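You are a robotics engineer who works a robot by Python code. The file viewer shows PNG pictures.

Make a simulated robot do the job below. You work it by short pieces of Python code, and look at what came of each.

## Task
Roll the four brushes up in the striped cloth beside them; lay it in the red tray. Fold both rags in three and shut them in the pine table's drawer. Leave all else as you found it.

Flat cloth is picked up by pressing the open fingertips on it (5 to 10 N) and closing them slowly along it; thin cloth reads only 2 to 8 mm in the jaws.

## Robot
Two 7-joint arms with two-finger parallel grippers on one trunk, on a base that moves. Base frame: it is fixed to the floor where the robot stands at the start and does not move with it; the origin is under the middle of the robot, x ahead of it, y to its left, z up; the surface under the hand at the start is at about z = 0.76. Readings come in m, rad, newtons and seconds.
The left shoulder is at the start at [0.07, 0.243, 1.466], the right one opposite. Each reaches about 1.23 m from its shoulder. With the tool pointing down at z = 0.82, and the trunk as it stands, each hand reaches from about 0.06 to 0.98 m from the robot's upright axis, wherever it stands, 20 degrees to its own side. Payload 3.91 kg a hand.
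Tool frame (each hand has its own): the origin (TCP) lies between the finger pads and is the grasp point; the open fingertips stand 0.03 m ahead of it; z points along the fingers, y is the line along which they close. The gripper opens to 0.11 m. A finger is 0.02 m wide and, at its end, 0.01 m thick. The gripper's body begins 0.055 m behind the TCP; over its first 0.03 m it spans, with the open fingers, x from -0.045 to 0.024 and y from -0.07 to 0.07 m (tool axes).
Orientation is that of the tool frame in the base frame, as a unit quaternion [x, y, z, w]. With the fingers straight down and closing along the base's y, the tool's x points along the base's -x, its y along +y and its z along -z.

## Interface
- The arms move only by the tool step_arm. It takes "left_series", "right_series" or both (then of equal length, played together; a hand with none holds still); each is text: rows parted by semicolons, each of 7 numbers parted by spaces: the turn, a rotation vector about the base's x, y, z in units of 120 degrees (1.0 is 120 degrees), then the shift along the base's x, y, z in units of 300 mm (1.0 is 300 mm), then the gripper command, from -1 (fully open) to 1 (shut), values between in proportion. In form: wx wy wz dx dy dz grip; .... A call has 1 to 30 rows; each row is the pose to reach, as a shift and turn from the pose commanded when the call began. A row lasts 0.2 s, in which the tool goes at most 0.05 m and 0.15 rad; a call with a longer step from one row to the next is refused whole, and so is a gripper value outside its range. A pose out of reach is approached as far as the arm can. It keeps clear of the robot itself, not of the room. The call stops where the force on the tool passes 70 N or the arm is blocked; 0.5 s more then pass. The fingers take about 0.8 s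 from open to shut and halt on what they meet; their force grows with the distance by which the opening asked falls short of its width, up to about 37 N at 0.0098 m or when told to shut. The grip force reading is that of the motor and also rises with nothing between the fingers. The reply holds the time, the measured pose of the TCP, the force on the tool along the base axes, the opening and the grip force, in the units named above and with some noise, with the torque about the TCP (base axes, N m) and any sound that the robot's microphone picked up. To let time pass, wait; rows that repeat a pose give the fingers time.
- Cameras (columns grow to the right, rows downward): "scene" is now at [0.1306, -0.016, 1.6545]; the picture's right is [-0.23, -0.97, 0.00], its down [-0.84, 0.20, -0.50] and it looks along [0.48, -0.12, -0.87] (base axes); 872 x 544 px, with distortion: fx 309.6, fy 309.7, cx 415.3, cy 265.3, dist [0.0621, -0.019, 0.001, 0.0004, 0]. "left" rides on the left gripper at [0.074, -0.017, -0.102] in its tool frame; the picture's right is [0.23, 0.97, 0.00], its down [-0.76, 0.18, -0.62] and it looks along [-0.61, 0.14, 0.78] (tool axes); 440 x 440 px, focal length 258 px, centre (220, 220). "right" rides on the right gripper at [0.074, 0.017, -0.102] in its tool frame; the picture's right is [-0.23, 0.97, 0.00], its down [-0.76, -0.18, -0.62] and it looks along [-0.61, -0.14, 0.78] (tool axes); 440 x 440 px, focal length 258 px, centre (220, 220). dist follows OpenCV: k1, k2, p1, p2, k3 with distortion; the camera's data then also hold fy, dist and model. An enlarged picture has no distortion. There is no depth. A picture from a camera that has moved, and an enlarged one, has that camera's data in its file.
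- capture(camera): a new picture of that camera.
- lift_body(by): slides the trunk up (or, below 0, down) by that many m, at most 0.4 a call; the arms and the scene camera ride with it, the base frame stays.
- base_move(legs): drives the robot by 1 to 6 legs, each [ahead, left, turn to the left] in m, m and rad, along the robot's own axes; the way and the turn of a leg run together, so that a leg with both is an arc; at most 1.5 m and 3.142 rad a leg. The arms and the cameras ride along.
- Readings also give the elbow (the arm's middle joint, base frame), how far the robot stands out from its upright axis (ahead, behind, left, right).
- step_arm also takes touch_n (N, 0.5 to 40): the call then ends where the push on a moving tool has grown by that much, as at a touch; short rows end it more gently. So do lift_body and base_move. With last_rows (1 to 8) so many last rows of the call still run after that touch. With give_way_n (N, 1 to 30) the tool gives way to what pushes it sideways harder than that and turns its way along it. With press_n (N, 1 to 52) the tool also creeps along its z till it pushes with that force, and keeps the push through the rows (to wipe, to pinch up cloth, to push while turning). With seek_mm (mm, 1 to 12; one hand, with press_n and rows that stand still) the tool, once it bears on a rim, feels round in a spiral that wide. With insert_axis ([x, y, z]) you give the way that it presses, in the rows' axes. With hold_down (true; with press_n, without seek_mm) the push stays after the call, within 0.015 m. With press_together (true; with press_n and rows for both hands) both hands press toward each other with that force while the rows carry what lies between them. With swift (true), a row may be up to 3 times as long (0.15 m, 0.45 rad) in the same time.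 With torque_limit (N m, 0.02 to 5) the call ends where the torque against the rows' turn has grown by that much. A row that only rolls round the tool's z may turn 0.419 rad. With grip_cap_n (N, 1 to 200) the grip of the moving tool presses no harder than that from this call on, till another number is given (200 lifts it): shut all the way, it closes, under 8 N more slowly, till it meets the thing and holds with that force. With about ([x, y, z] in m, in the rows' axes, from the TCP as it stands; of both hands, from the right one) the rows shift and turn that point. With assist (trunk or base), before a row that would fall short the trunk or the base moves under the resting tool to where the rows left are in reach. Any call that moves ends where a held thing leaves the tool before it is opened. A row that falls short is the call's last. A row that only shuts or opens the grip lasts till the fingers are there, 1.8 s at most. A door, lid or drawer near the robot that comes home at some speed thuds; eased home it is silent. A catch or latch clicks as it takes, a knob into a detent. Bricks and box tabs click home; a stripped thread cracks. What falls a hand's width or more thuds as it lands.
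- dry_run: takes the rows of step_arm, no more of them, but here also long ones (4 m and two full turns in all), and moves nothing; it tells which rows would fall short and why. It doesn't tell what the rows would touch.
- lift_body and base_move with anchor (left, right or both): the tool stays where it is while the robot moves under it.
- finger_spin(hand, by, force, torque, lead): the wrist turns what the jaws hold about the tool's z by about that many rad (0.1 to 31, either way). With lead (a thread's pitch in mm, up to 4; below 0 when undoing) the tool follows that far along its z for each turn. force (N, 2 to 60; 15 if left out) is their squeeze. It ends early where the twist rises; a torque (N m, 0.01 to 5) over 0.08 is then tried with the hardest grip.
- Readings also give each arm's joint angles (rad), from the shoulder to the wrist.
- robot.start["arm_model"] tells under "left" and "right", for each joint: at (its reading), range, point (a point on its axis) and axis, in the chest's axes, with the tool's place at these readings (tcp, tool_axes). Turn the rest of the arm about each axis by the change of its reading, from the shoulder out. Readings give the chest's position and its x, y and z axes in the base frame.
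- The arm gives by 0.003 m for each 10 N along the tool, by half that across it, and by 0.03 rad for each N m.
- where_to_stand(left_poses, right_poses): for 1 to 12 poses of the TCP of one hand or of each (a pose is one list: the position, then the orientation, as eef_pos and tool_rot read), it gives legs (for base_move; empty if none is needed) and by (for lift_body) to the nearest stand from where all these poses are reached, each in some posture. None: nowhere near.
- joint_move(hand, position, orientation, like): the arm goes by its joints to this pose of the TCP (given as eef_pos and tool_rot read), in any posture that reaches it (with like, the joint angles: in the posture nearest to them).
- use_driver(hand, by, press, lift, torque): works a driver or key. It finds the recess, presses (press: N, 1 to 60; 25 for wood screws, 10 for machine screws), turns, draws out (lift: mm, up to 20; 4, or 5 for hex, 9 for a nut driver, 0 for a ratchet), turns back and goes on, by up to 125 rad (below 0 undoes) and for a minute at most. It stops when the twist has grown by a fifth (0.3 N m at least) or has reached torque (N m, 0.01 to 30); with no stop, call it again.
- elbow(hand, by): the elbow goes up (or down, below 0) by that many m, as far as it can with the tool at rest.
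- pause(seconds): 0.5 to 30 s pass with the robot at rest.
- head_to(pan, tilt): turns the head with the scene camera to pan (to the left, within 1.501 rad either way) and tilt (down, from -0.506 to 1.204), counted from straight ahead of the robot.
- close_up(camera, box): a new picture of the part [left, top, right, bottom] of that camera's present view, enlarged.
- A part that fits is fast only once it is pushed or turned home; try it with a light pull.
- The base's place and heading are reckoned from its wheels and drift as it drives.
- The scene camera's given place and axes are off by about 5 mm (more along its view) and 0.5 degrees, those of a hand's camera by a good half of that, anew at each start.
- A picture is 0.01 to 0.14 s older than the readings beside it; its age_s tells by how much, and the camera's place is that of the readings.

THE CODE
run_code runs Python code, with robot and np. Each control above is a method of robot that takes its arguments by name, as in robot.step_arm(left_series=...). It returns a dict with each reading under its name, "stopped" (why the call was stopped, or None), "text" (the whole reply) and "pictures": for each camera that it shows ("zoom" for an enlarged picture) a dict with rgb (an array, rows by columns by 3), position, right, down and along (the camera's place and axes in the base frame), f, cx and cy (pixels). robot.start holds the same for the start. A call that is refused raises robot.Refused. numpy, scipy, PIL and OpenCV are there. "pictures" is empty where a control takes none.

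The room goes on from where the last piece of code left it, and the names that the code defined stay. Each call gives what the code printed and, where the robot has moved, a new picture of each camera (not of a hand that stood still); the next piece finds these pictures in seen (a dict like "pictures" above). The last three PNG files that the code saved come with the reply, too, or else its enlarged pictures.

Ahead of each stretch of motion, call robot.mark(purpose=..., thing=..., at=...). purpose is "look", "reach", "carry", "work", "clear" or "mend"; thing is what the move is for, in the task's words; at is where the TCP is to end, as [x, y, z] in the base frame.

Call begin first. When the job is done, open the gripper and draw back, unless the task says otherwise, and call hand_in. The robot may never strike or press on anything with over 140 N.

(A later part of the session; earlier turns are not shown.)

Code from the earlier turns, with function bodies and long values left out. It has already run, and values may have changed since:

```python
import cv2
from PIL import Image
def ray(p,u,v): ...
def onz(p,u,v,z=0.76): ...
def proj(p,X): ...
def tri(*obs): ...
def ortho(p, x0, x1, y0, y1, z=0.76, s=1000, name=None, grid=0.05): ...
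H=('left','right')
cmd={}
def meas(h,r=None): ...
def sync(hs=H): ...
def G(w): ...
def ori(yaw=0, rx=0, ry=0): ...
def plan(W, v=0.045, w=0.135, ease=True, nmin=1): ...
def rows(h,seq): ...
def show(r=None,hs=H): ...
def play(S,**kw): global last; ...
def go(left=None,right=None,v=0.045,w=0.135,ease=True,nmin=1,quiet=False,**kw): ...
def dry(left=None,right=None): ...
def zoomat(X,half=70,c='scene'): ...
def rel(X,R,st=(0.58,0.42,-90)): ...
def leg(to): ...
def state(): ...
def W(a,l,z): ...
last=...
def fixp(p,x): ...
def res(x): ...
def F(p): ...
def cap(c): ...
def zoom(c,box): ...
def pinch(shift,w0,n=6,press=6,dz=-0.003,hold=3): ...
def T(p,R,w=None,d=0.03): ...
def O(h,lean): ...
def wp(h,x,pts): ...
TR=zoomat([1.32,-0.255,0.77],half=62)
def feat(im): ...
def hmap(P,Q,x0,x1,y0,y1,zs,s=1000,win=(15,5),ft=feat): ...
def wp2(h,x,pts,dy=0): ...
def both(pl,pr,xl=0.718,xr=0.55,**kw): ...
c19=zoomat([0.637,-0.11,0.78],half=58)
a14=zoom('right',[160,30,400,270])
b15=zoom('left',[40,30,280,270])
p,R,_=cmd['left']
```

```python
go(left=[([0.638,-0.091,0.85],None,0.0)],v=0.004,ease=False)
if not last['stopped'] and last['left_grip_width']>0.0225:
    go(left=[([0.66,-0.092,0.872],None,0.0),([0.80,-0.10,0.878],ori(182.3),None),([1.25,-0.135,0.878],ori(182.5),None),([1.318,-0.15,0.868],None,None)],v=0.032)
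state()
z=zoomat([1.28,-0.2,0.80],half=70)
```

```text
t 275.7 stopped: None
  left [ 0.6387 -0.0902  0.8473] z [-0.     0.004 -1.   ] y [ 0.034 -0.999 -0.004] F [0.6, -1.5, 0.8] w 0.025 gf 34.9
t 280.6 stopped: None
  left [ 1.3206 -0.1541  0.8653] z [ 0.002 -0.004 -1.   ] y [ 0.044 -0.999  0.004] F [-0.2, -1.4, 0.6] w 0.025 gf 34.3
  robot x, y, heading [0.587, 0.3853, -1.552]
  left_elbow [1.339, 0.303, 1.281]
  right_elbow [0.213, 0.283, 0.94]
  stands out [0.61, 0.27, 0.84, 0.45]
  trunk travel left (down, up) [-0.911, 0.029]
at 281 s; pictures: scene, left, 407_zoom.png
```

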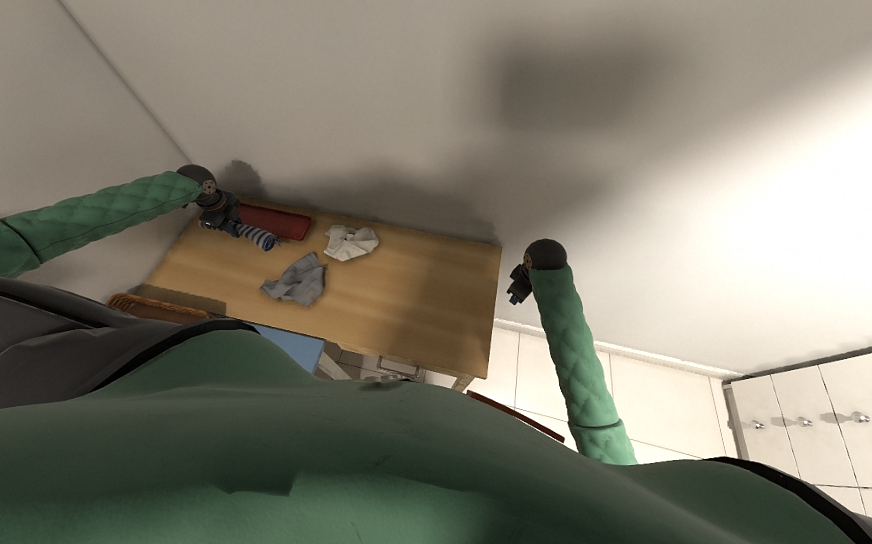

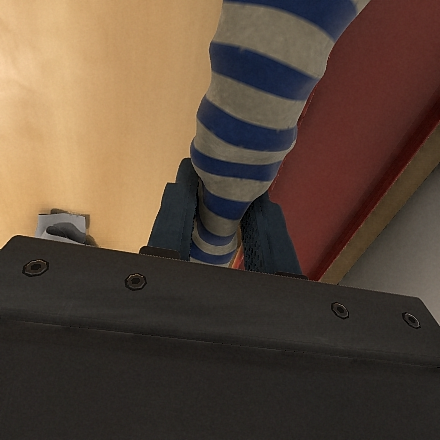

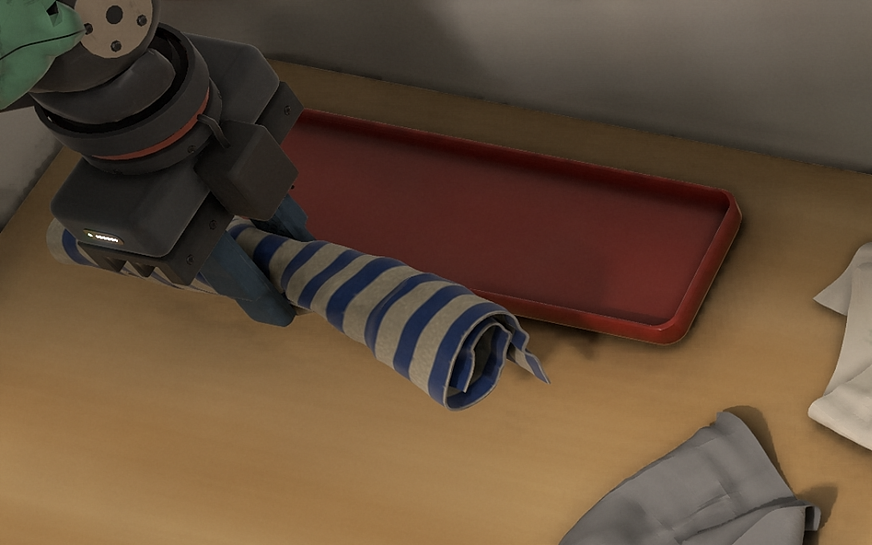

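```python
def onx(p,u,v,x):
    o,d=ray(p,u,v); return o+d*(x-o[0])/d[0]
for n,q in [('bottom front',(450,410)),('top',(497,310)),('back bottom',(497,385)),('tail tip',(550,383)),('tail mid',(520,345)),('inner edge',(465,392))]: print(n,onx(z,*q,1.194))
print('left end',onx(z,50,235,1.447),onx(z,60,260,1.447))
print('fingertip check',proj(z,meas('left')[0]+meas('left')[1].apply([0,-0.0175,0.03])))
for hz in (0.775,0.78,0.785):
    print(hz,'rim',[onz(TR,*q,hz).round(3) for q in [(104,275),(197,139),(768,247),(700,401)]],'front rim',onz(TR,400,342,hz).round(3),'back rim',onz(TR,480,190,hz).round(3))
print('foot',onz(TR,400,362,0.76),onz(TR,125,303,0.76),onz(TR,700,418,0.76))
Lt=cap('left')
for hz in (0.775,0.78): print('hand cam back rim',onz(Lt,437,135,hz),onz(Lt,315,272,hz))
Image.fromarray(zoomat([1.2,-0.16,0.82],half=22)['rgb']).save('o1.png')
```

```text
bottom front [ 1.194  -0.1042  0.848 ]
top [ 1.194  -0.1597  0.8569]
back bottom [ 1.194  -0.1342  0.8259]
tail tip [ 1.194  -0.1614  0.7873]
tail mid [ 1.194  -0.1593  0.8263]
inner edge [ 1.194  -0.117   0.8452]
left end [ 1.447  -0.1468  0.8473] [ 1.447  -0.1413  0.8329]
fingertip check [[269.9056 316.8262]]
0.775 rim [array([ 1.477, -0.209,  0.775]), array([ 1.481, -0.301,  0.775]), array([ 1.162, -0.313,  0.775]), array([ 1.154, -0.217,  0.775])] front rim [ 1.313 -0.211  0.775] back rim [ 1.321 -0.308  0.775]
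0.78 rim [array([ 1.472, -0.207,  0.78 ]), array([ 1.476, -0.297,  0.78 ]), array([ 1.159, -0.31 ,  0.78 ]), array([ 1.151, -0.215,  0.78 ])] front rim [ 1.309 -0.208  0.78 ] back rim [ 1.317 -0.305  0.78 ]
0.785 rim [array([ 1.467, -0.204,  0.785]), array([ 1.471, -0.294,  0.785]), array([ 1.156, -0.306,  0.785]), array([ 1.148, -0.212,  0.785])] front rim [ 1.305 -0.206  0.785] back rim [ 1.313 -0.302  0.785]
foot [ 1.3184 -0.208   0.76  ] [ 1.4715 -0.2045  0.76  ] [ 1.1591 -0.2163  0.76  ]
hand cam back rim [ 1.368  -0.3046  0.775 ] [ 1.2034 -0.2927  0.775 ]
hand cam back rim [ 1.3686 -0.3     0.78  ] [ 1.2083 -0.2885  0.78  ]
at 285 s; pictures: o1.png
```

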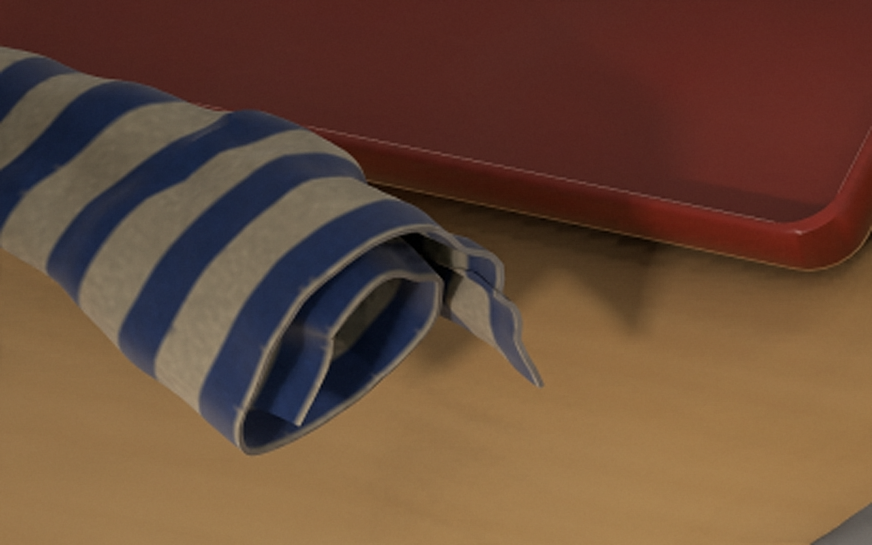

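```python
Lh=zoom('left',[120,0,400,280]); Sh=zoomat([1.30,-0.155,0.84],half=48)
Image.fromarray(cv2.resize(Lh['rgb'],(880,880),interpolation=cv2.INTER_CUBIC)).save('o1.png');Image.fromarray(Sh['rgb']).save('o2.png')
p,R=meas('left')
for d in (-0.12,-0.06,0.0,0.04,0.08): print(d,proj(Lh,p+R.apply([d,0,0.0]))*2,proj(Sh,p+R.apply([d,0,0.0])),proj(Sh,p+R.apply([d,0,0.03])))
```

```text
-0.12 [[ 220.4273 1050.9458]] [[663.9113 284.2348]] [[698.1604 333.9294]]
-0.06 [[266.6836 902.8118]] [[502.3333 252.5453]] [[540.5631 302.7475]]
0.0 [[339.8236 668.5835]] [[342.85   221.2665]] [[384.9561 271.9593]]
0.04 [[417.8739 418.6304]] [[237.6714 200.6384]] [[282.3052 251.649 ]]
0.08 [[545.2949  10.5691]] [[133.3941 180.1869]] [[180.5115 231.5082]]
at 289 s; pictures: o1.png, o2.png
```

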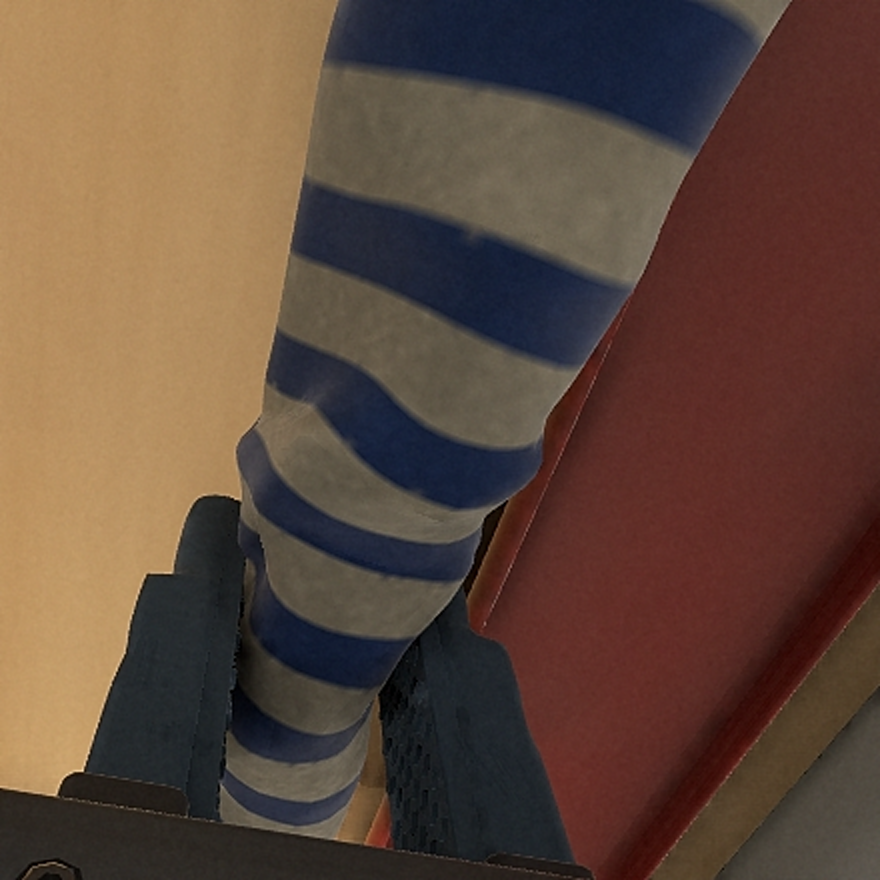

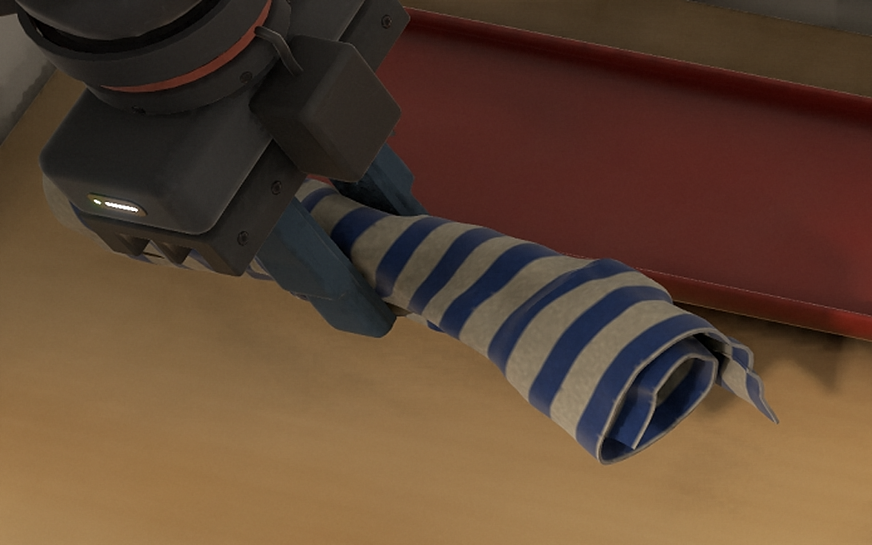

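```python
print('table back edge',onz(Lt,439,168),onz(Lt,345,258))
def Ot(yaw,lean): return ori(yaw,-lean)
W_=[T([1.32,-0.172,0.808],Ot(185.5,4),0.0),T([1.32,-0.205,0.796],Ot(186,8)),T([1.32,-0.245,0.792],Ot(186,10)),T([1.32,-0.262,0.787],Ot(186,10))]
dry(left=W_+[T([1.32,-0.27,0.768],Ot(186,10))])
go(left=W_,v=0.012);state()
z=zoomat([1.30,-0.25,0.78],half=55)
```

```text
table back edge [ 1.3425 -0.3424  0.76  ] [ 1.2199 -0.3267  0.76  ]
5 rows: every row is in reach
t 295.1 stopped: None
  left [ 1.3212 -0.2583  0.8191] z [ 0.007 -0.157 -0.988] y [ 0.108 -0.982  0.157] F [-2.8, 4.6, 16.1] w 0.017 gf 36.7
  robot x, y, heading [0.587, 0.3853, -1.552]
  left_elbow [1.288, 0.244, 1.186]
  right_elbow [0.215, 0.281, 0.94]
  stands out [0.7, 0.27, 0.82, 0.45]
  trunk travel left (down, up) [-0.911, 0.029]
at 295 s; pictures: scene, left, 418_zoom.png
```

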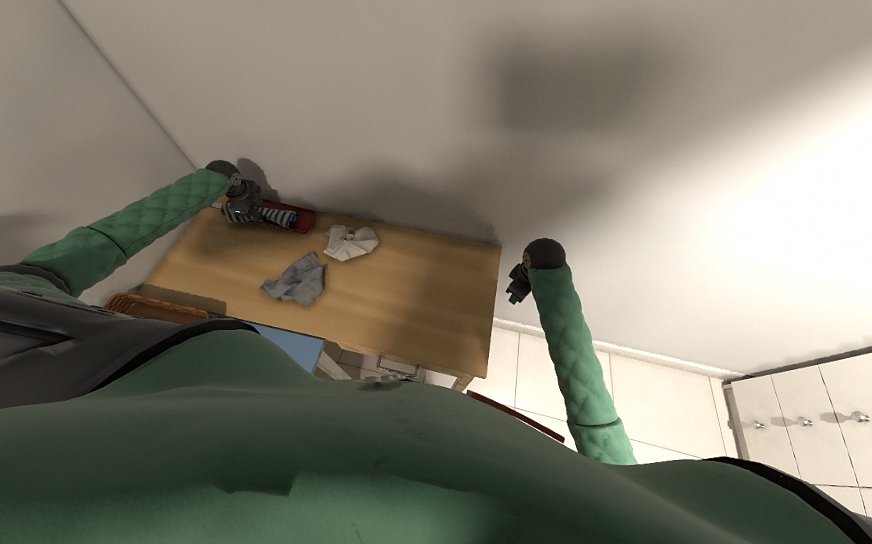

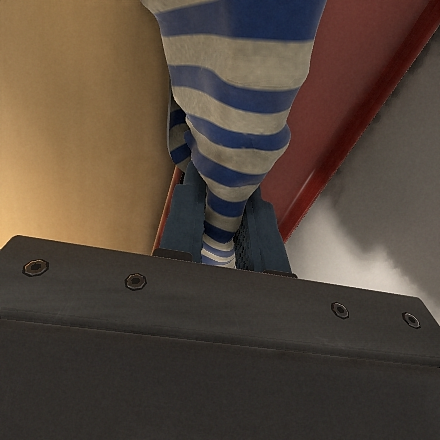

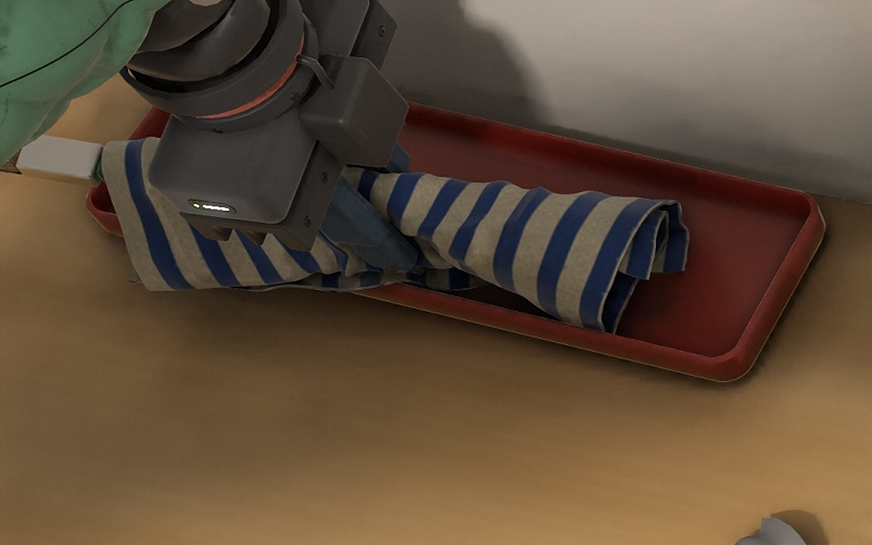

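```python
print(last['text'])
Z5=zoomat([1.42,-0.25,0.79],half=45);Z6=zoomat([1.25,-0.26,0.78],half=38);Lh=zoom('left',[100,0,400,300])
Image.fromarray(Z5['rgb']).save('o1.png');Image.fromarray(Z6['rgb']).save('o2.png');Image.fromarray(cv2.resize(Lh['rgb'],(700,700),interpolation=cv2.INTER_CUBIC)).save('o3.png')
print('tray corners',[onz(z,*q,0.777).round(3) for q in [(88,200),(815,198),(737,368)]])
```

```text
time_s: 295.1
left_eef_pos: [1.3212, -0.2583, 0.8191]
left_tool_rot: [0.995, 0.054, -0.001, 0.079]
left_contact_force: [-2.8, 4.6, 16.1]
left_torque: [0.4, -0.12, 0.12]
left_grip_width: 0.017
left_grasp_force: 36.7
left_joint angles: [0.169, 1.037, -0.442, 1.346, 1.073, -1.086, -1.452]
left_elbow: [1.288, 0.244, 1.186]
right_eef_pos: [0.4304, -0.1594, 0.8668]
right_tool_rot: [0.26, 0.966, 0.004, 0.001]
right_contact_force: [0.1, 0.0, 0.1]
right_torque: [0.0, 0.02, 0.01]
right_grip_width: 0.0293
right_grasp_force: 0.2
right_joint angles: [-0.012, 0.267, -0.36, 2.002, 0.265, -1.883, -0.571]
right_elbow: [0.215, 0.281, 0.94]
left joints allow a turn about the tool's z of: [1.571, -6.109]
trunk travel left (down, up): [-0.911, 0.029]
robot x, y, heading: [0.587, 0.3853, -1.552]
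stands out: [0.7, 0.27, 0.82, 0.45]
chest position: [0.5886, 0.3787, 1.465]
chest axes: [[0.0157, -0.9999, -0.0043], [0.9999, 0.0157, -0.002], [0.0021, -0.0042, 1.0]]
head pan, tilt: [0.251, 1.042]
stops so far: 1
tray corners [array([ 1.478, -0.251,  0.777]), array([ 1.157, -0.34 ,  0.777]), array([ 1.15 , -0.242,  0.777])]
at 298 s; pictures: o1.png, o2.png, o3.png
```

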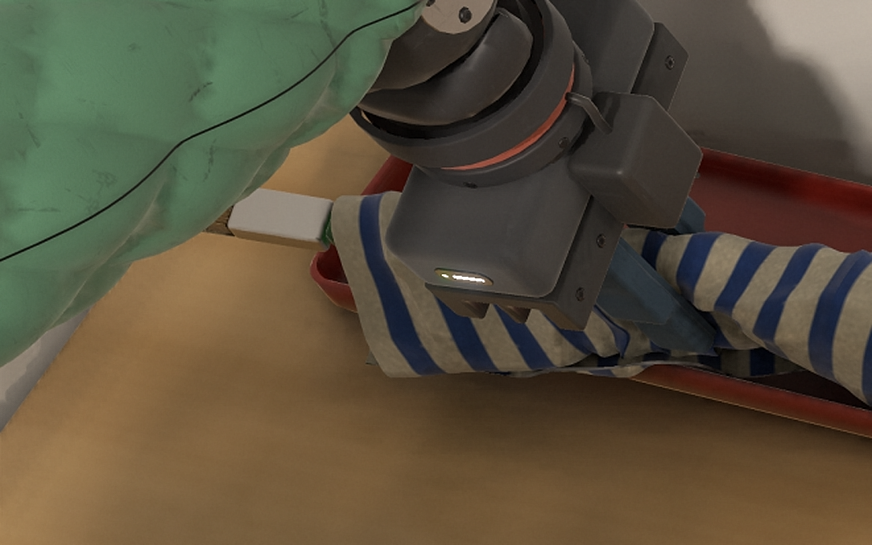

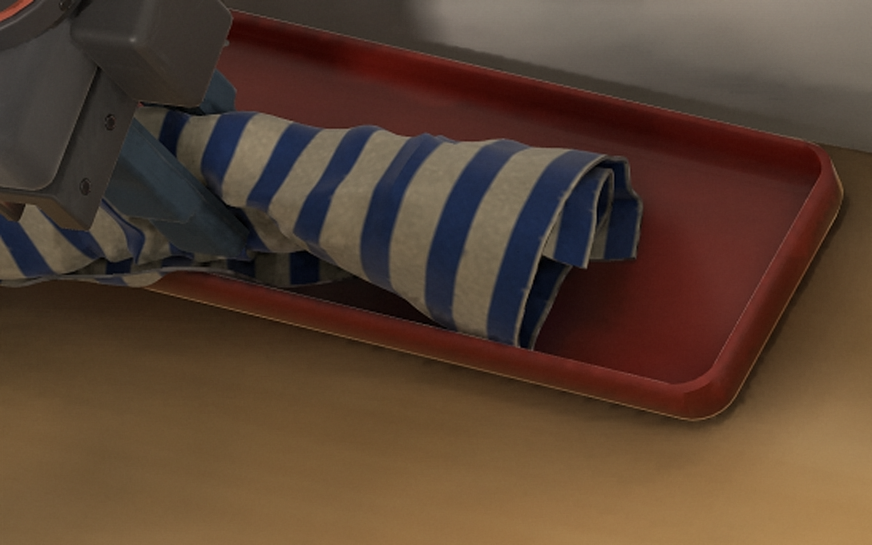

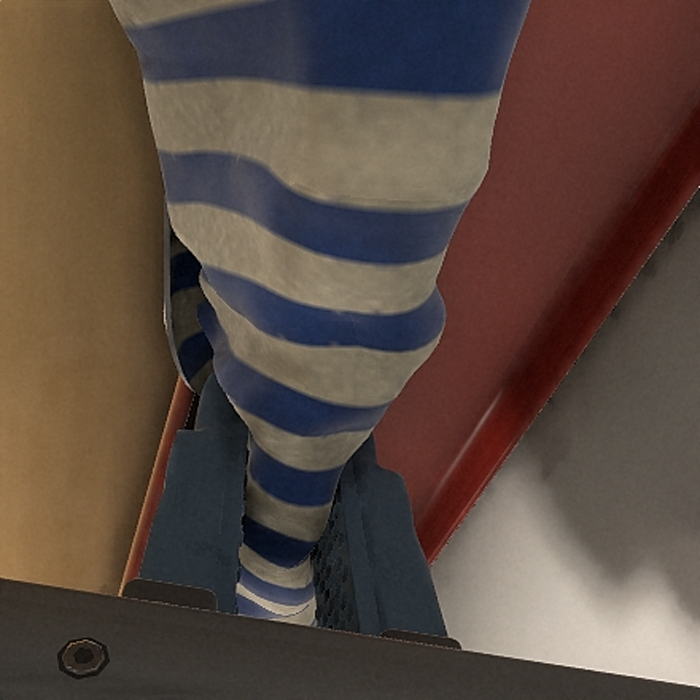

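```python
robot.mark(purpose='mend',thing='rolled striped cloth',at=[1.32,-0.255,0.84])
cmd['left'][2]=0.0
go(left=[T([1.32,-0.260,0.808],Ot(185,12),0.0)],v=0.004,ease=False);print(last['left_torque'])
Z5=zoomat([1.33,-0.26,0.79],half=62)
```

```text
t 300.0 stopped: None
  left [ 1.3209 -0.2525  0.8348] z [-0.001 -0.199 -0.98 ] y [ 0.086 -0.976  0.198] F [0.5, -0.1, -0.8] w 0.0168 gf 37.2
[0.02, 0.08, -0.02]
at 300 s; pictures: scene, left, 427_zoom.png
```

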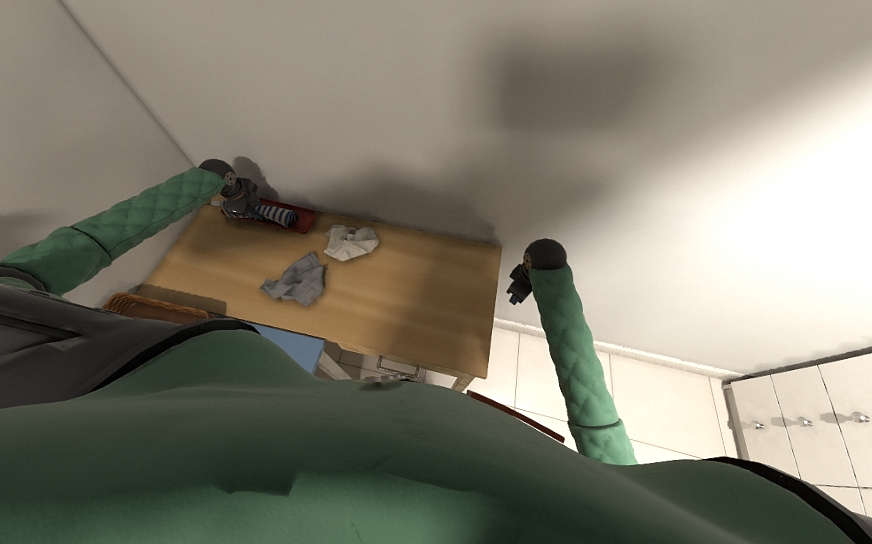

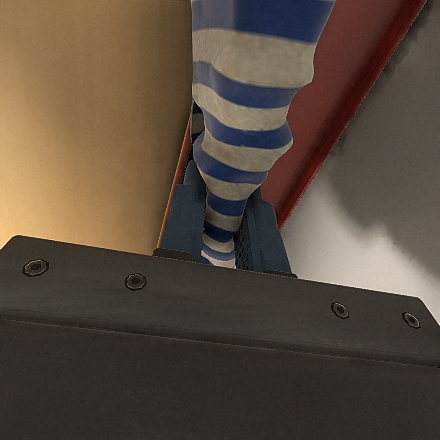

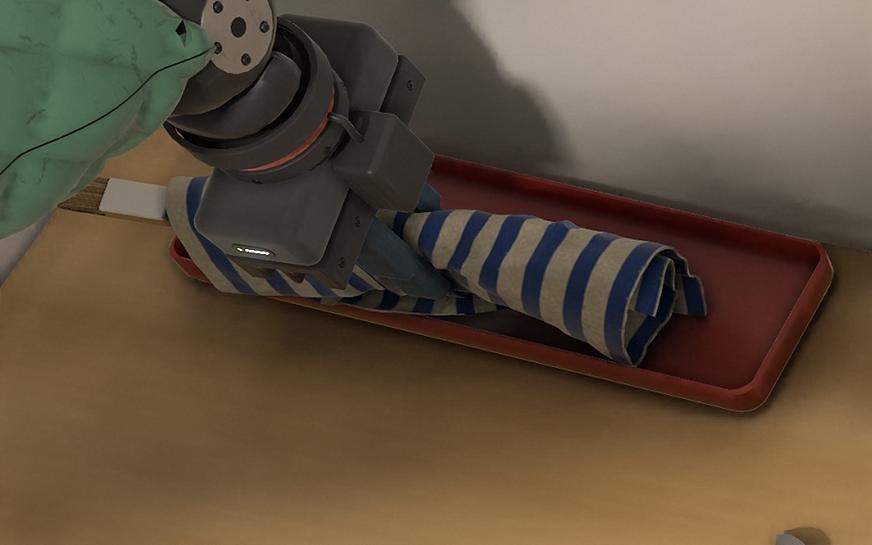

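```python
def ony(p,u,v,y):
    o,d=ray(p,u,v); return o+d*(y-o[1])/d[1]
for y in (-0.235,-0.25,-0.265):
    print(y,'ferrule in',ony(Z5,165,200,y).round(3),'out',ony(Z5,104,195,y).round(3),'tip',ony(Z5,60,200,y).round(3),'cloth end top',ony(Z5,175,180,y).round(3),'end bottom',ony(Z5,220,293,y).round(3))
print('tray',[onz(Z5,*q,0.777).round(3) for q in [(170,250),(822,243),(752,395),(480,340),(600,195)]])
print('near end',[onx(Z5,*q,1.197).round(3) for q in [(632,362),(672,247),(705,313),(657,316)]])
print('finger pred',proj(Z5,meas('left')[0]+meas('left')[1].apply([0,-0.0135,0.03])))
Lt=cap('left')
print('hand cam rim',onz(Lt,428,0,0.777),onz(Lt,280,228,0.777),'front rim',onz(Lt,186,130,0.777),onz(Lt,158,245,0.777))
print('room corner',onz(TR,112,71,0.76),onz(TR,50,150,0.76))
```

```text
-0.235 ferrule in [ 1.43  -0.235  0.846] out [ 1.468 -0.235  0.838] tip [ 1.501 -0.235  0.825] cloth end top [ 1.413 -0.235  0.866] end bottom [ 1.444 -0.235  0.771]
-0.25 ferrule in [ 1.454 -0.25   0.822] out [ 1.493 -0.25   0.814] tip [ 1.528 -0.25   0.8  ] cloth end top [ 1.437 -0.25   0.842] end bottom [ 1.468 -0.25   0.745]
-0.265 ferrule in [ 1.478 -0.265  0.798] out [ 1.519 -0.265  0.79 ] tip [ 1.554 -0.265  0.775] cloth end top [ 1.46  -0.265  0.819] end bottom [ 1.493 -0.265  0.718]
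tray [array([ 1.478, -0.25 ,  0.777]), array([ 1.159, -0.341,  0.777]), array([ 1.152, -0.244,  0.777]), array([ 1.298, -0.24 ,  0.777]), array([ 1.283, -0.341,  0.777])]
near end [array([ 1.197, -0.229,  0.808]), array([ 1.197, -0.285,  0.827]), array([ 1.197, -0.285,  0.777]), array([ 1.197, -0.256,  0.81 ])]
finger pred [[423.3738 289.24  ]]
hand cam rim [ 1.4306 -0.3429  0.777 ] [ 1.2673 -0.3389  0.777 ] front rim [ 1.3343 -0.2378  0.777 ] [ 1.2335 -0.2377  0.777 ]
room corner [ 1.5661 -0.3407  0.76  ] [ 1.5665 -0.2831  0.76  ]
at 300 s; pictures: none, as the robot has not moved
```

```python
robot.mark(purpose='carry',thing='rolled striped cloth',at=[1.302,-0.29,0.806])
W_=[T([1.312,-0.275,0.803],Ot(183.5,15),0.0),T([1.304,-0.291,0.792],Ot(182.5,19))]
dry(left=W_+[T([1.302,-0.302,0.772],Ot(182.5,22))])
go(left=W_,v=0.008,touch_n=6)
if not last['stopped']: go(left=[T([1.302,-0.300,0.783],Ot(182.5,21)),T([1.302,-0.302,0.771],Ot(182.5,22))],v=0.003,ease=False,touch_n=3)
print(last['left_torque']);state()
Z5=zoomat([1.33,-0.27,0.78],half=62)
```

```text
2 rows: every row is in reach
t 302.0 stopped: None
  left [ 1.3048 -0.2806  0.8174] z [ 0.002 -0.322 -0.947] y [ 0.046 -0.946  0.322] F [0.6, 0.1, -0.8] w 0.0168 gf 36.9
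t 304.0 stopped: stopped in row 7 (left hand): the force on the tool changed by as much as was asked; the commanded pose now lies on the row's line, as far along as the tool got
  left [ 1.3025 -0.2891  0.8069] z [ 0.004 -0.358 -0.934] y [ 0.046 -0.933  0.358] F [0.7, 0.9, 1.7] w 0.0168 gf 37.0
[0.0, 0.04, 0.01]
  robot x, y, heading [0.587, 0.3854, -1.552]
  left_elbow [1.277, 0.252, 1.168]
  right_elbow [0.214, 0.282, 0.94]
  stands out [0.72, 0.27, 0.81, 0.45]
  trunk travel left (down, up) [-0.911, 0.029]
at 304 s; pictures: scene, left, 434_zoom.png
```

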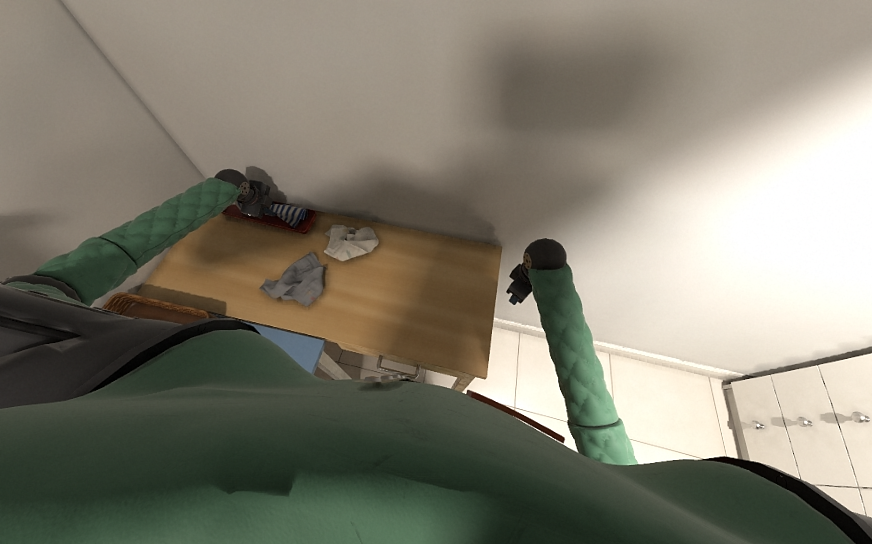

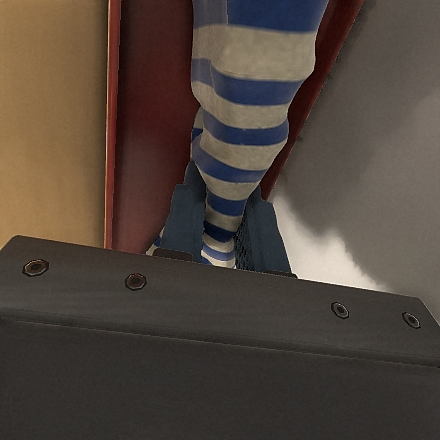

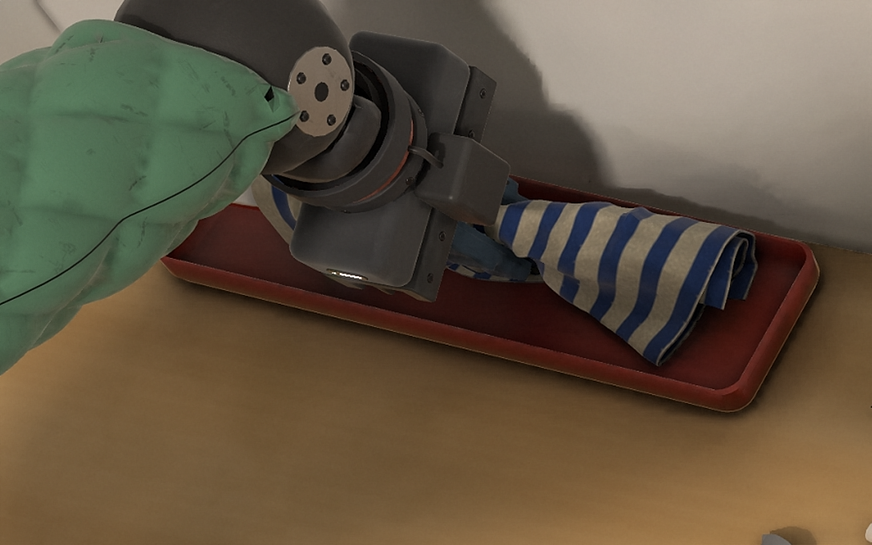

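```python
robot.mark(purpose='clear',thing='rolled striped cloth',at=[1.30,-0.27,0.86])
p,R,_=cmd['left']; zt=R.apply([0,0,1])
play({'left':[(p+np.array([0,0.0008*(i+1),0]),R,w) for i,w in enumerate((0.019,0.024,0.03,0.036,0.043,0.05))]});show(hs=['left'])
p=cmd['left'][0]
robot.mark(purpose='mend',thing='green brush',at=[1.44,-0.285,0.81])
Rg=ori(181,-15,-25)
W_=[(p-0.03*zt,R,0.05),(p-0.065*zt+[0.01,0,0],R,0.05),T([1.40,-0.28,0.86],ori(181,-17,-15),0.045),T([1.44,-0.285,0.85],Rg,0.04)]
dry(left=W_)
go(left=W_,v=0.025);state()
Z5=zoomat([1.33,-0.27,0.78],half=62)
```

```text
t 306.1 stopped: None
  left [ 1.3028 -0.284   0.8065] z [-0.    -0.362 -0.932] y [ 0.043 -0.931  0.361] F [0.4, 0.1, 0.0] w 0.0503 gf 0.2
7 rows: every row is in reach
t 308.4 stopped: None
  left [ 1.4278 -0.2769  0.876 ] z [ 0.402 -0.259 -0.879] y [-0.095 -0.966  0.241] F [-0.1, 0.2, 0.3] w 0.0413 gf 0.0
  robot x, y, heading [0.587, 0.3854, -1.552]
  left_elbow [1.309, 0.246, 1.225]
  right_elbow [0.213, 0.283, 0.94]
  stands out [0.72, 0.27, 0.88, 0.45]
  trunk travel left (down, up) [-0.911, 0.029]
at 308 s; pictures: scene, left, 440_zoom.png
```

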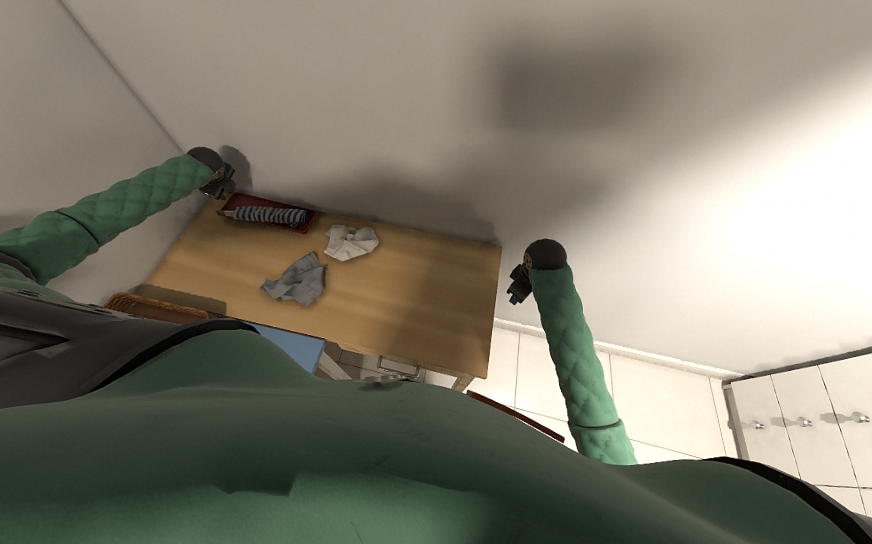

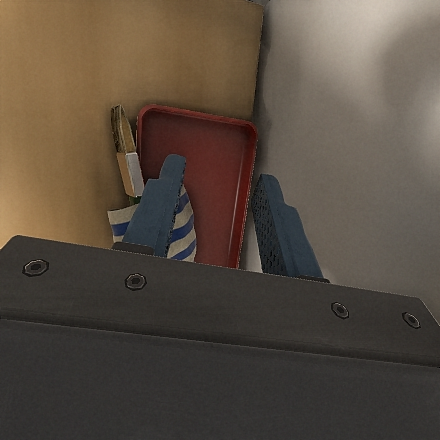

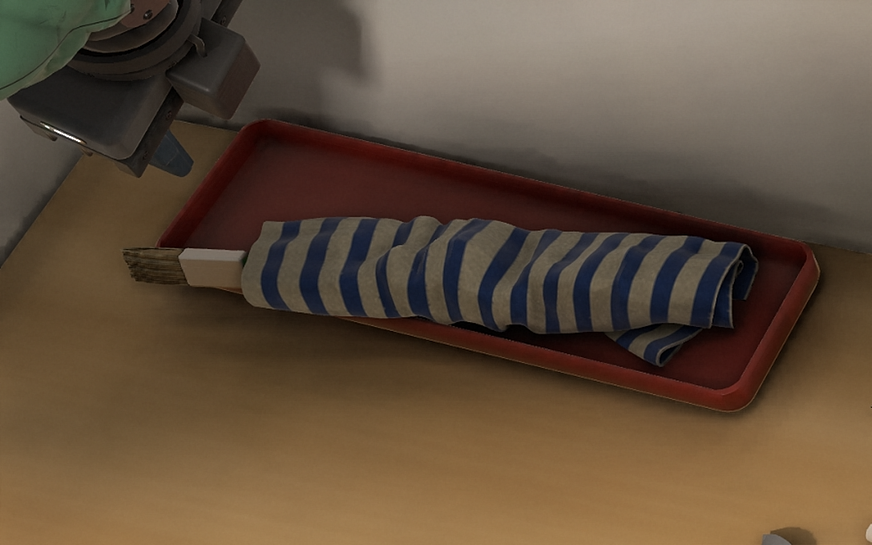

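```python
import inspect
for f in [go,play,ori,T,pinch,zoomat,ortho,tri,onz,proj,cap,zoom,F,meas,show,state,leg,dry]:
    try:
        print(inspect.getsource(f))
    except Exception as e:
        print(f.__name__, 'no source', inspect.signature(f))
state()
Zs=zoomat([1.32,-0.27,0.78],0.22,'scene')
Pl=cap('left')
from PIL import Image
Image.fromarray(Zs['rgb']).save('a.png')
Image.fromarray(Pl['rgb']).resize((880,880)).save('b.png')
Ps=cap('scene')
Image.fromarray(Ps['rgb']).save('c.png')
```

```text
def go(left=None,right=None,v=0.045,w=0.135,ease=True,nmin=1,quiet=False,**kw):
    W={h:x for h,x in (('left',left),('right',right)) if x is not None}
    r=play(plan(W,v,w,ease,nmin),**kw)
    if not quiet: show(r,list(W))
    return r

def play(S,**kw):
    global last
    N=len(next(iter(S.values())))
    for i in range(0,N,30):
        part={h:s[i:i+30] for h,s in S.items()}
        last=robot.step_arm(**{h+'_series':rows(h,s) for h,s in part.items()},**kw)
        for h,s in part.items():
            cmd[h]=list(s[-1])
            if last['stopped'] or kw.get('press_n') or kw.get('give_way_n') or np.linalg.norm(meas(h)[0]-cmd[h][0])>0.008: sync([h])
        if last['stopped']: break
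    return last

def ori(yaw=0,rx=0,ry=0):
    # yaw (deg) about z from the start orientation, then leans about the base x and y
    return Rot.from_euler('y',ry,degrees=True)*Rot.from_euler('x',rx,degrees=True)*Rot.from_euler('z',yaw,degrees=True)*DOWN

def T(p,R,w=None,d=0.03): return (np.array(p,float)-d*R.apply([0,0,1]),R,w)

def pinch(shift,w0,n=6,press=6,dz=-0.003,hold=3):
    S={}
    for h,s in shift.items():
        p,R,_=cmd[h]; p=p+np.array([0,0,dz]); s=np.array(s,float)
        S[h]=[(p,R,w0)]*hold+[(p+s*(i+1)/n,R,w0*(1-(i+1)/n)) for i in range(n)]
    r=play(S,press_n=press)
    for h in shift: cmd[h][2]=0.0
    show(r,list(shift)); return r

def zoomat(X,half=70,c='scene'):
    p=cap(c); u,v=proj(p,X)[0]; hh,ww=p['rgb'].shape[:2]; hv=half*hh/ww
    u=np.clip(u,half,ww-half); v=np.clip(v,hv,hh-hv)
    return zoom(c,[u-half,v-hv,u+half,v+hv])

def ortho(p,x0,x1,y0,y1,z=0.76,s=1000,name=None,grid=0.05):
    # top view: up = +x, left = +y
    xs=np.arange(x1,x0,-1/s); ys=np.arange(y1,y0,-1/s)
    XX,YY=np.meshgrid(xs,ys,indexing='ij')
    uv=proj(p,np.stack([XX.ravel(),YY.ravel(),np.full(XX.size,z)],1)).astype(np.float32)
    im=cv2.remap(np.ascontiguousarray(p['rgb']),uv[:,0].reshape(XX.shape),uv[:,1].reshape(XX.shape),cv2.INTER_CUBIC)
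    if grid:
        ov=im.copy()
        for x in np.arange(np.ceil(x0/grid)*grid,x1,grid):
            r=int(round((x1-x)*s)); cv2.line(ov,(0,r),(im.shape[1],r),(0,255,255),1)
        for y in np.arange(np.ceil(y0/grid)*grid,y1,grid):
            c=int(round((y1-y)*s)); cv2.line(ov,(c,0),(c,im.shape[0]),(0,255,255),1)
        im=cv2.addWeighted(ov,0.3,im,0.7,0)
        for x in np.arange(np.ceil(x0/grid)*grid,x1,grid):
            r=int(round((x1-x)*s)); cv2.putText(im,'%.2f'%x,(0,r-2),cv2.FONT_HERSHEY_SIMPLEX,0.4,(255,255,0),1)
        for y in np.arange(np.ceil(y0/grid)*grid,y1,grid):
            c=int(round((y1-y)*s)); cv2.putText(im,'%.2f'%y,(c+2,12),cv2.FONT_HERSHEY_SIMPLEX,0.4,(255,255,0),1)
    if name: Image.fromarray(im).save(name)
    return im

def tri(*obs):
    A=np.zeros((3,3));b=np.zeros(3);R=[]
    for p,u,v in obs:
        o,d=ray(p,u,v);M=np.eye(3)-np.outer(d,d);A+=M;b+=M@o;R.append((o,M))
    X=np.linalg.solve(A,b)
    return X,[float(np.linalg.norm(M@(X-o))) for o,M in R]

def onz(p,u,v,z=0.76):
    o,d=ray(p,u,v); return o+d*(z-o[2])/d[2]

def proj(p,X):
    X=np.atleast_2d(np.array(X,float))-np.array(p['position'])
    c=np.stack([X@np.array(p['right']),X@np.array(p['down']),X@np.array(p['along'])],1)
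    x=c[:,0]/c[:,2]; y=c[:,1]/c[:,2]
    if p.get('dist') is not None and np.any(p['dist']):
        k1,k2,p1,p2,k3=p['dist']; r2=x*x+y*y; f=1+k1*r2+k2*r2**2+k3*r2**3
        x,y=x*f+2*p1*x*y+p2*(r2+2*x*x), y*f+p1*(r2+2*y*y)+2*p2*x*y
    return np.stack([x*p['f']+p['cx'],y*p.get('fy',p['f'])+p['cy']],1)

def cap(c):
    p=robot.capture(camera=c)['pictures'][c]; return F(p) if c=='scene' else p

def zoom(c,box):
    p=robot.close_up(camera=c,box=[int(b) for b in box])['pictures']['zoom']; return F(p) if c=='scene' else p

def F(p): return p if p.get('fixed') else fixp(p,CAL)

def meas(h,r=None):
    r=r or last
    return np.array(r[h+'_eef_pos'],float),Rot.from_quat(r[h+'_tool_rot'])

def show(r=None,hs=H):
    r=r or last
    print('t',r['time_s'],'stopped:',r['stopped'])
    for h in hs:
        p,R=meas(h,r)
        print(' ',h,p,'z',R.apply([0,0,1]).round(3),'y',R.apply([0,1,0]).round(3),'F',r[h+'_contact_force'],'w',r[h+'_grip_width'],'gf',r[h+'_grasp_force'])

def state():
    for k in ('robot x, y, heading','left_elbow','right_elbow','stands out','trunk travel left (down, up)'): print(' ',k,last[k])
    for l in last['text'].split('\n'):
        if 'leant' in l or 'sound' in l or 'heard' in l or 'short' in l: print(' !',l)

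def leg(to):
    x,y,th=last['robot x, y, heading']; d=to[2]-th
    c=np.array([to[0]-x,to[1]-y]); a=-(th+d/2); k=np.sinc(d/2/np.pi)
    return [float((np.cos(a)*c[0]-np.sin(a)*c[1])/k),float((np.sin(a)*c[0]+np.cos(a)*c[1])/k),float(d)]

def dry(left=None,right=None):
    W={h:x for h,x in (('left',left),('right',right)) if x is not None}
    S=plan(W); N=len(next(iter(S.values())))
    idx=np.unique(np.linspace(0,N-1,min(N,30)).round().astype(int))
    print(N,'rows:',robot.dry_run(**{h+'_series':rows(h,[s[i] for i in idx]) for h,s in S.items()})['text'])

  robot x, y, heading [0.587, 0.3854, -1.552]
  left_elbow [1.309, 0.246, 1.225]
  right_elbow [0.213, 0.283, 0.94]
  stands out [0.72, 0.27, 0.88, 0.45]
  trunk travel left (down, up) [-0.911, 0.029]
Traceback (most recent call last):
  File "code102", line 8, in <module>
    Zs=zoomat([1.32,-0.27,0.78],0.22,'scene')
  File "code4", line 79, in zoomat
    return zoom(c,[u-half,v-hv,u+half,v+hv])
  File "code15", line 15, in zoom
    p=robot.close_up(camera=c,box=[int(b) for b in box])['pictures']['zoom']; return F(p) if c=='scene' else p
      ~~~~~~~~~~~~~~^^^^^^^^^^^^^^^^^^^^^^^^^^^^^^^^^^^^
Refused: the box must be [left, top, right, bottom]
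at 308 s; pictures: none, as the robot has not moved
```

```python
Zs=zoomat([1.32,-0.27,0.78],50,'scene')
Pl=cap('left')
from PIL import Image
Image.fromarray(Zs['rgb']).save('a.png')
Image.fromarray(Pl['rgb']).resize((880,880)).save('b.png')
Ps=cap('scene')
Image.fromarray(Ps['rgb']).save('c.png')
show()
```

```text
t 308.4 stopped: None
  left [ 1.4278 -0.2769  0.876 ] z [ 0.402 -0.259 -0.879] y [-0.095 -0.966  0.241] F [-0.1, 0.2, 0.3] w 0.0413 gf 0.0
  right [ 0.4307 -0.1588  0.8675] z [ 0.004  0.007 -1.   ] y [0.502 0.865 0.008] F [0.0, 0.0, 0.2] w 0.0293 gf 0.0
at 308 s; pictures: a.png, b.png, c.png
```

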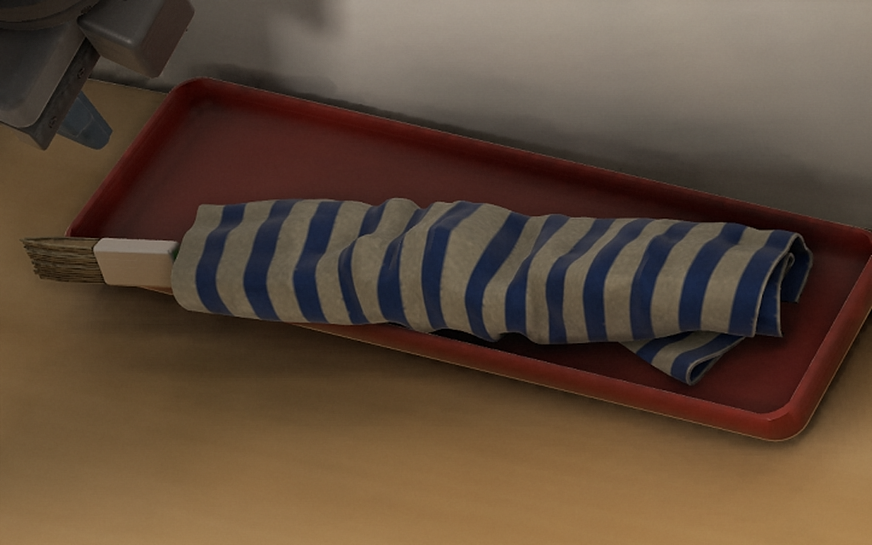

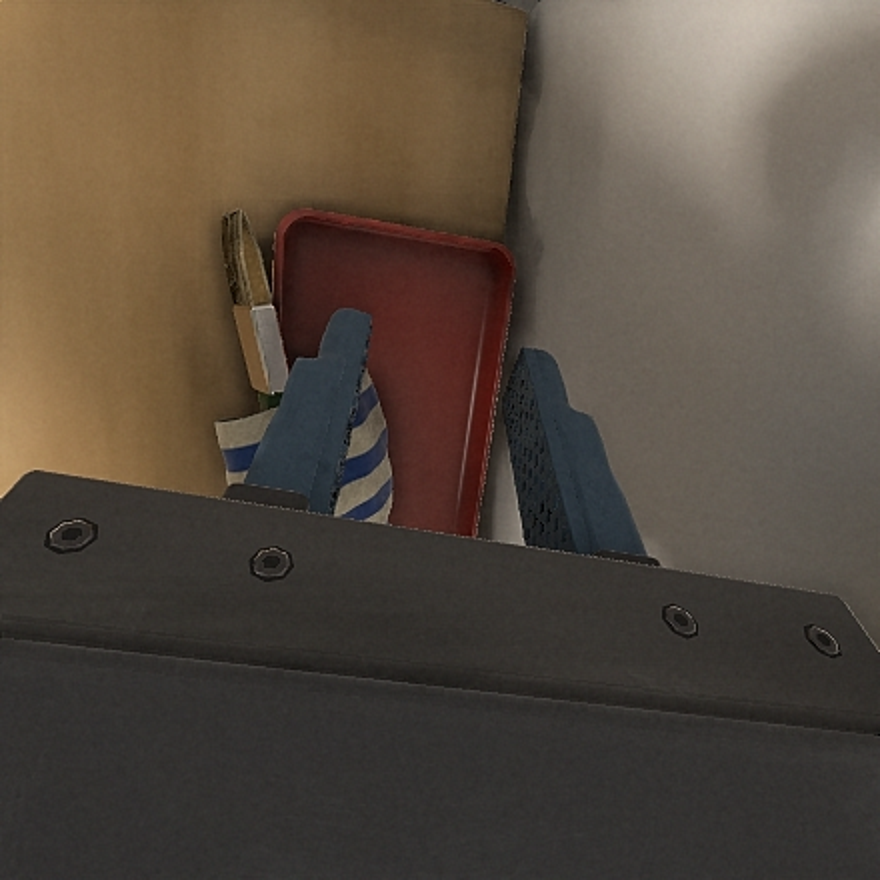

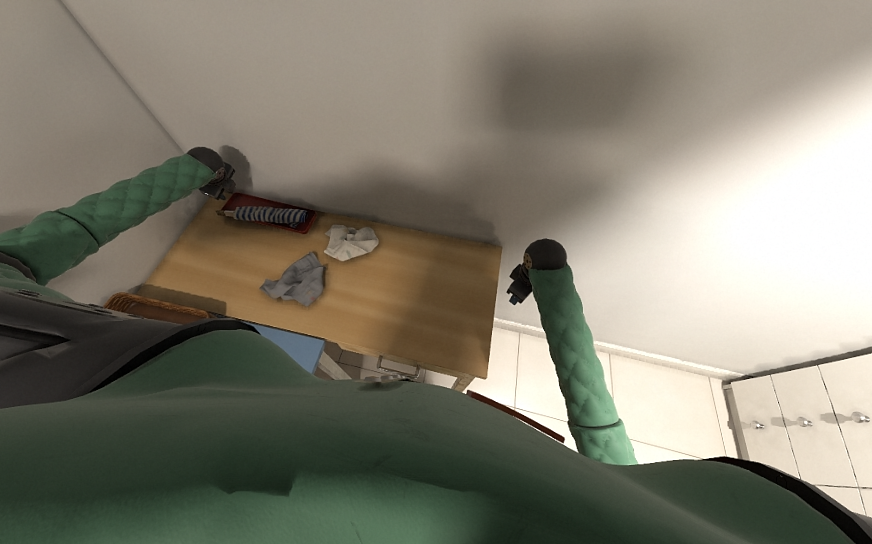

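```python
Zl=zoom('left',[80,80,280,280])
Image.fromarray(Zl['rgb']).save('a.png')
print(Zl['rgb'].shape)
def L2(u,v): return (Pl,u/2,v/2)
print('ferrule top near, bristle end',tri((Zs,95,250),L2(250,306)))
print('ferrule top far, bristle end',tri((Zs,103,238),L2(273,305)))
print('ferrule top near, handle end',tri((Zs,170,253),L2(268,393)))
print('ferrule top far, handle end',tri((Zs,177,240),L2(288,392)))
print('ferrule bottom near, bristle end',tri((Zs,104,283),L2(234,305)))
print('tip top',tri((Zs,22,238),L2(240,208)))
print('tray back +x corner',tri((Zs,195,78),L2(512,250)))
for n,(u,v) in dict(back_px=(195,78),front_px=(68,232),front_mx=(785,438),back_mx=(872,232)).items(): print(n,onz(Zs,u,v,0.777))
print('tray corners left cam',onz(Pl,280/2,208/2,0.777),onz(Pl,517/2,247/2,0.777),onz(Pl,476/2,535/2,0.777),onz(Pl,273/2,290/2,0.777))
ortho(Zs,1.10,1.55,-0.40,-0.15,z=0.785,s=2000,name='b.png')
ortho(Pl,1.30,1.55,-0.40,-0.15,z=0.785,s=2500,name='c.png')
```

```text
(440, 440, 3)
ferrule top near, bristle end (array([ 1.4459, -0.2344,  0.7967]), [0.002340246195002968, 0.0023402461950031168])
ferrule top far, bristle end (array([ 1.4472, -0.2417,  0.7954]), [0.0020256808762436603, 0.00202568087624351])
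ferrule top near, handle end (array([ 1.4159, -0.241 ,  0.7964]), [0.00220851017336526, 0.002208510173365254])
ferrule top far, handle end (array([ 1.4168, -0.2479,  0.7963]), [0.002040665636753909, 0.002040665636753831])
ferrule bottom near, bristle end (array([ 1.4454, -0.2284,  0.7836]), [0.0018297876006896612, 0.001829787600689535])
tip top (array([ 1.4761, -0.2309,  0.7988]), [0.002611992364780741, 0.002611992364781028])
tray back +x corner (array([ 1.4818, -0.345 ,  0.7686]), [0.0026193505413306638, 0.0026193505413306195])
back_px [ 1.4741 -0.3422  0.777 ]
front_px [ 1.4795 -0.2534  0.777 ]
front_mx [ 1.1497 -0.2359  0.777 ]
back_mx [ 1.1599 -0.3407  0.777 ]
tray corners left cam [ 1.4824 -0.2419  0.777 ] [ 1.4827 -0.3402  0.777 ] [ 1.3461 -0.3405  0.777 ] [ 1.4531 -0.2404  0.777 ]
at 308 s; pictures: a.png, b.png, c.png
```

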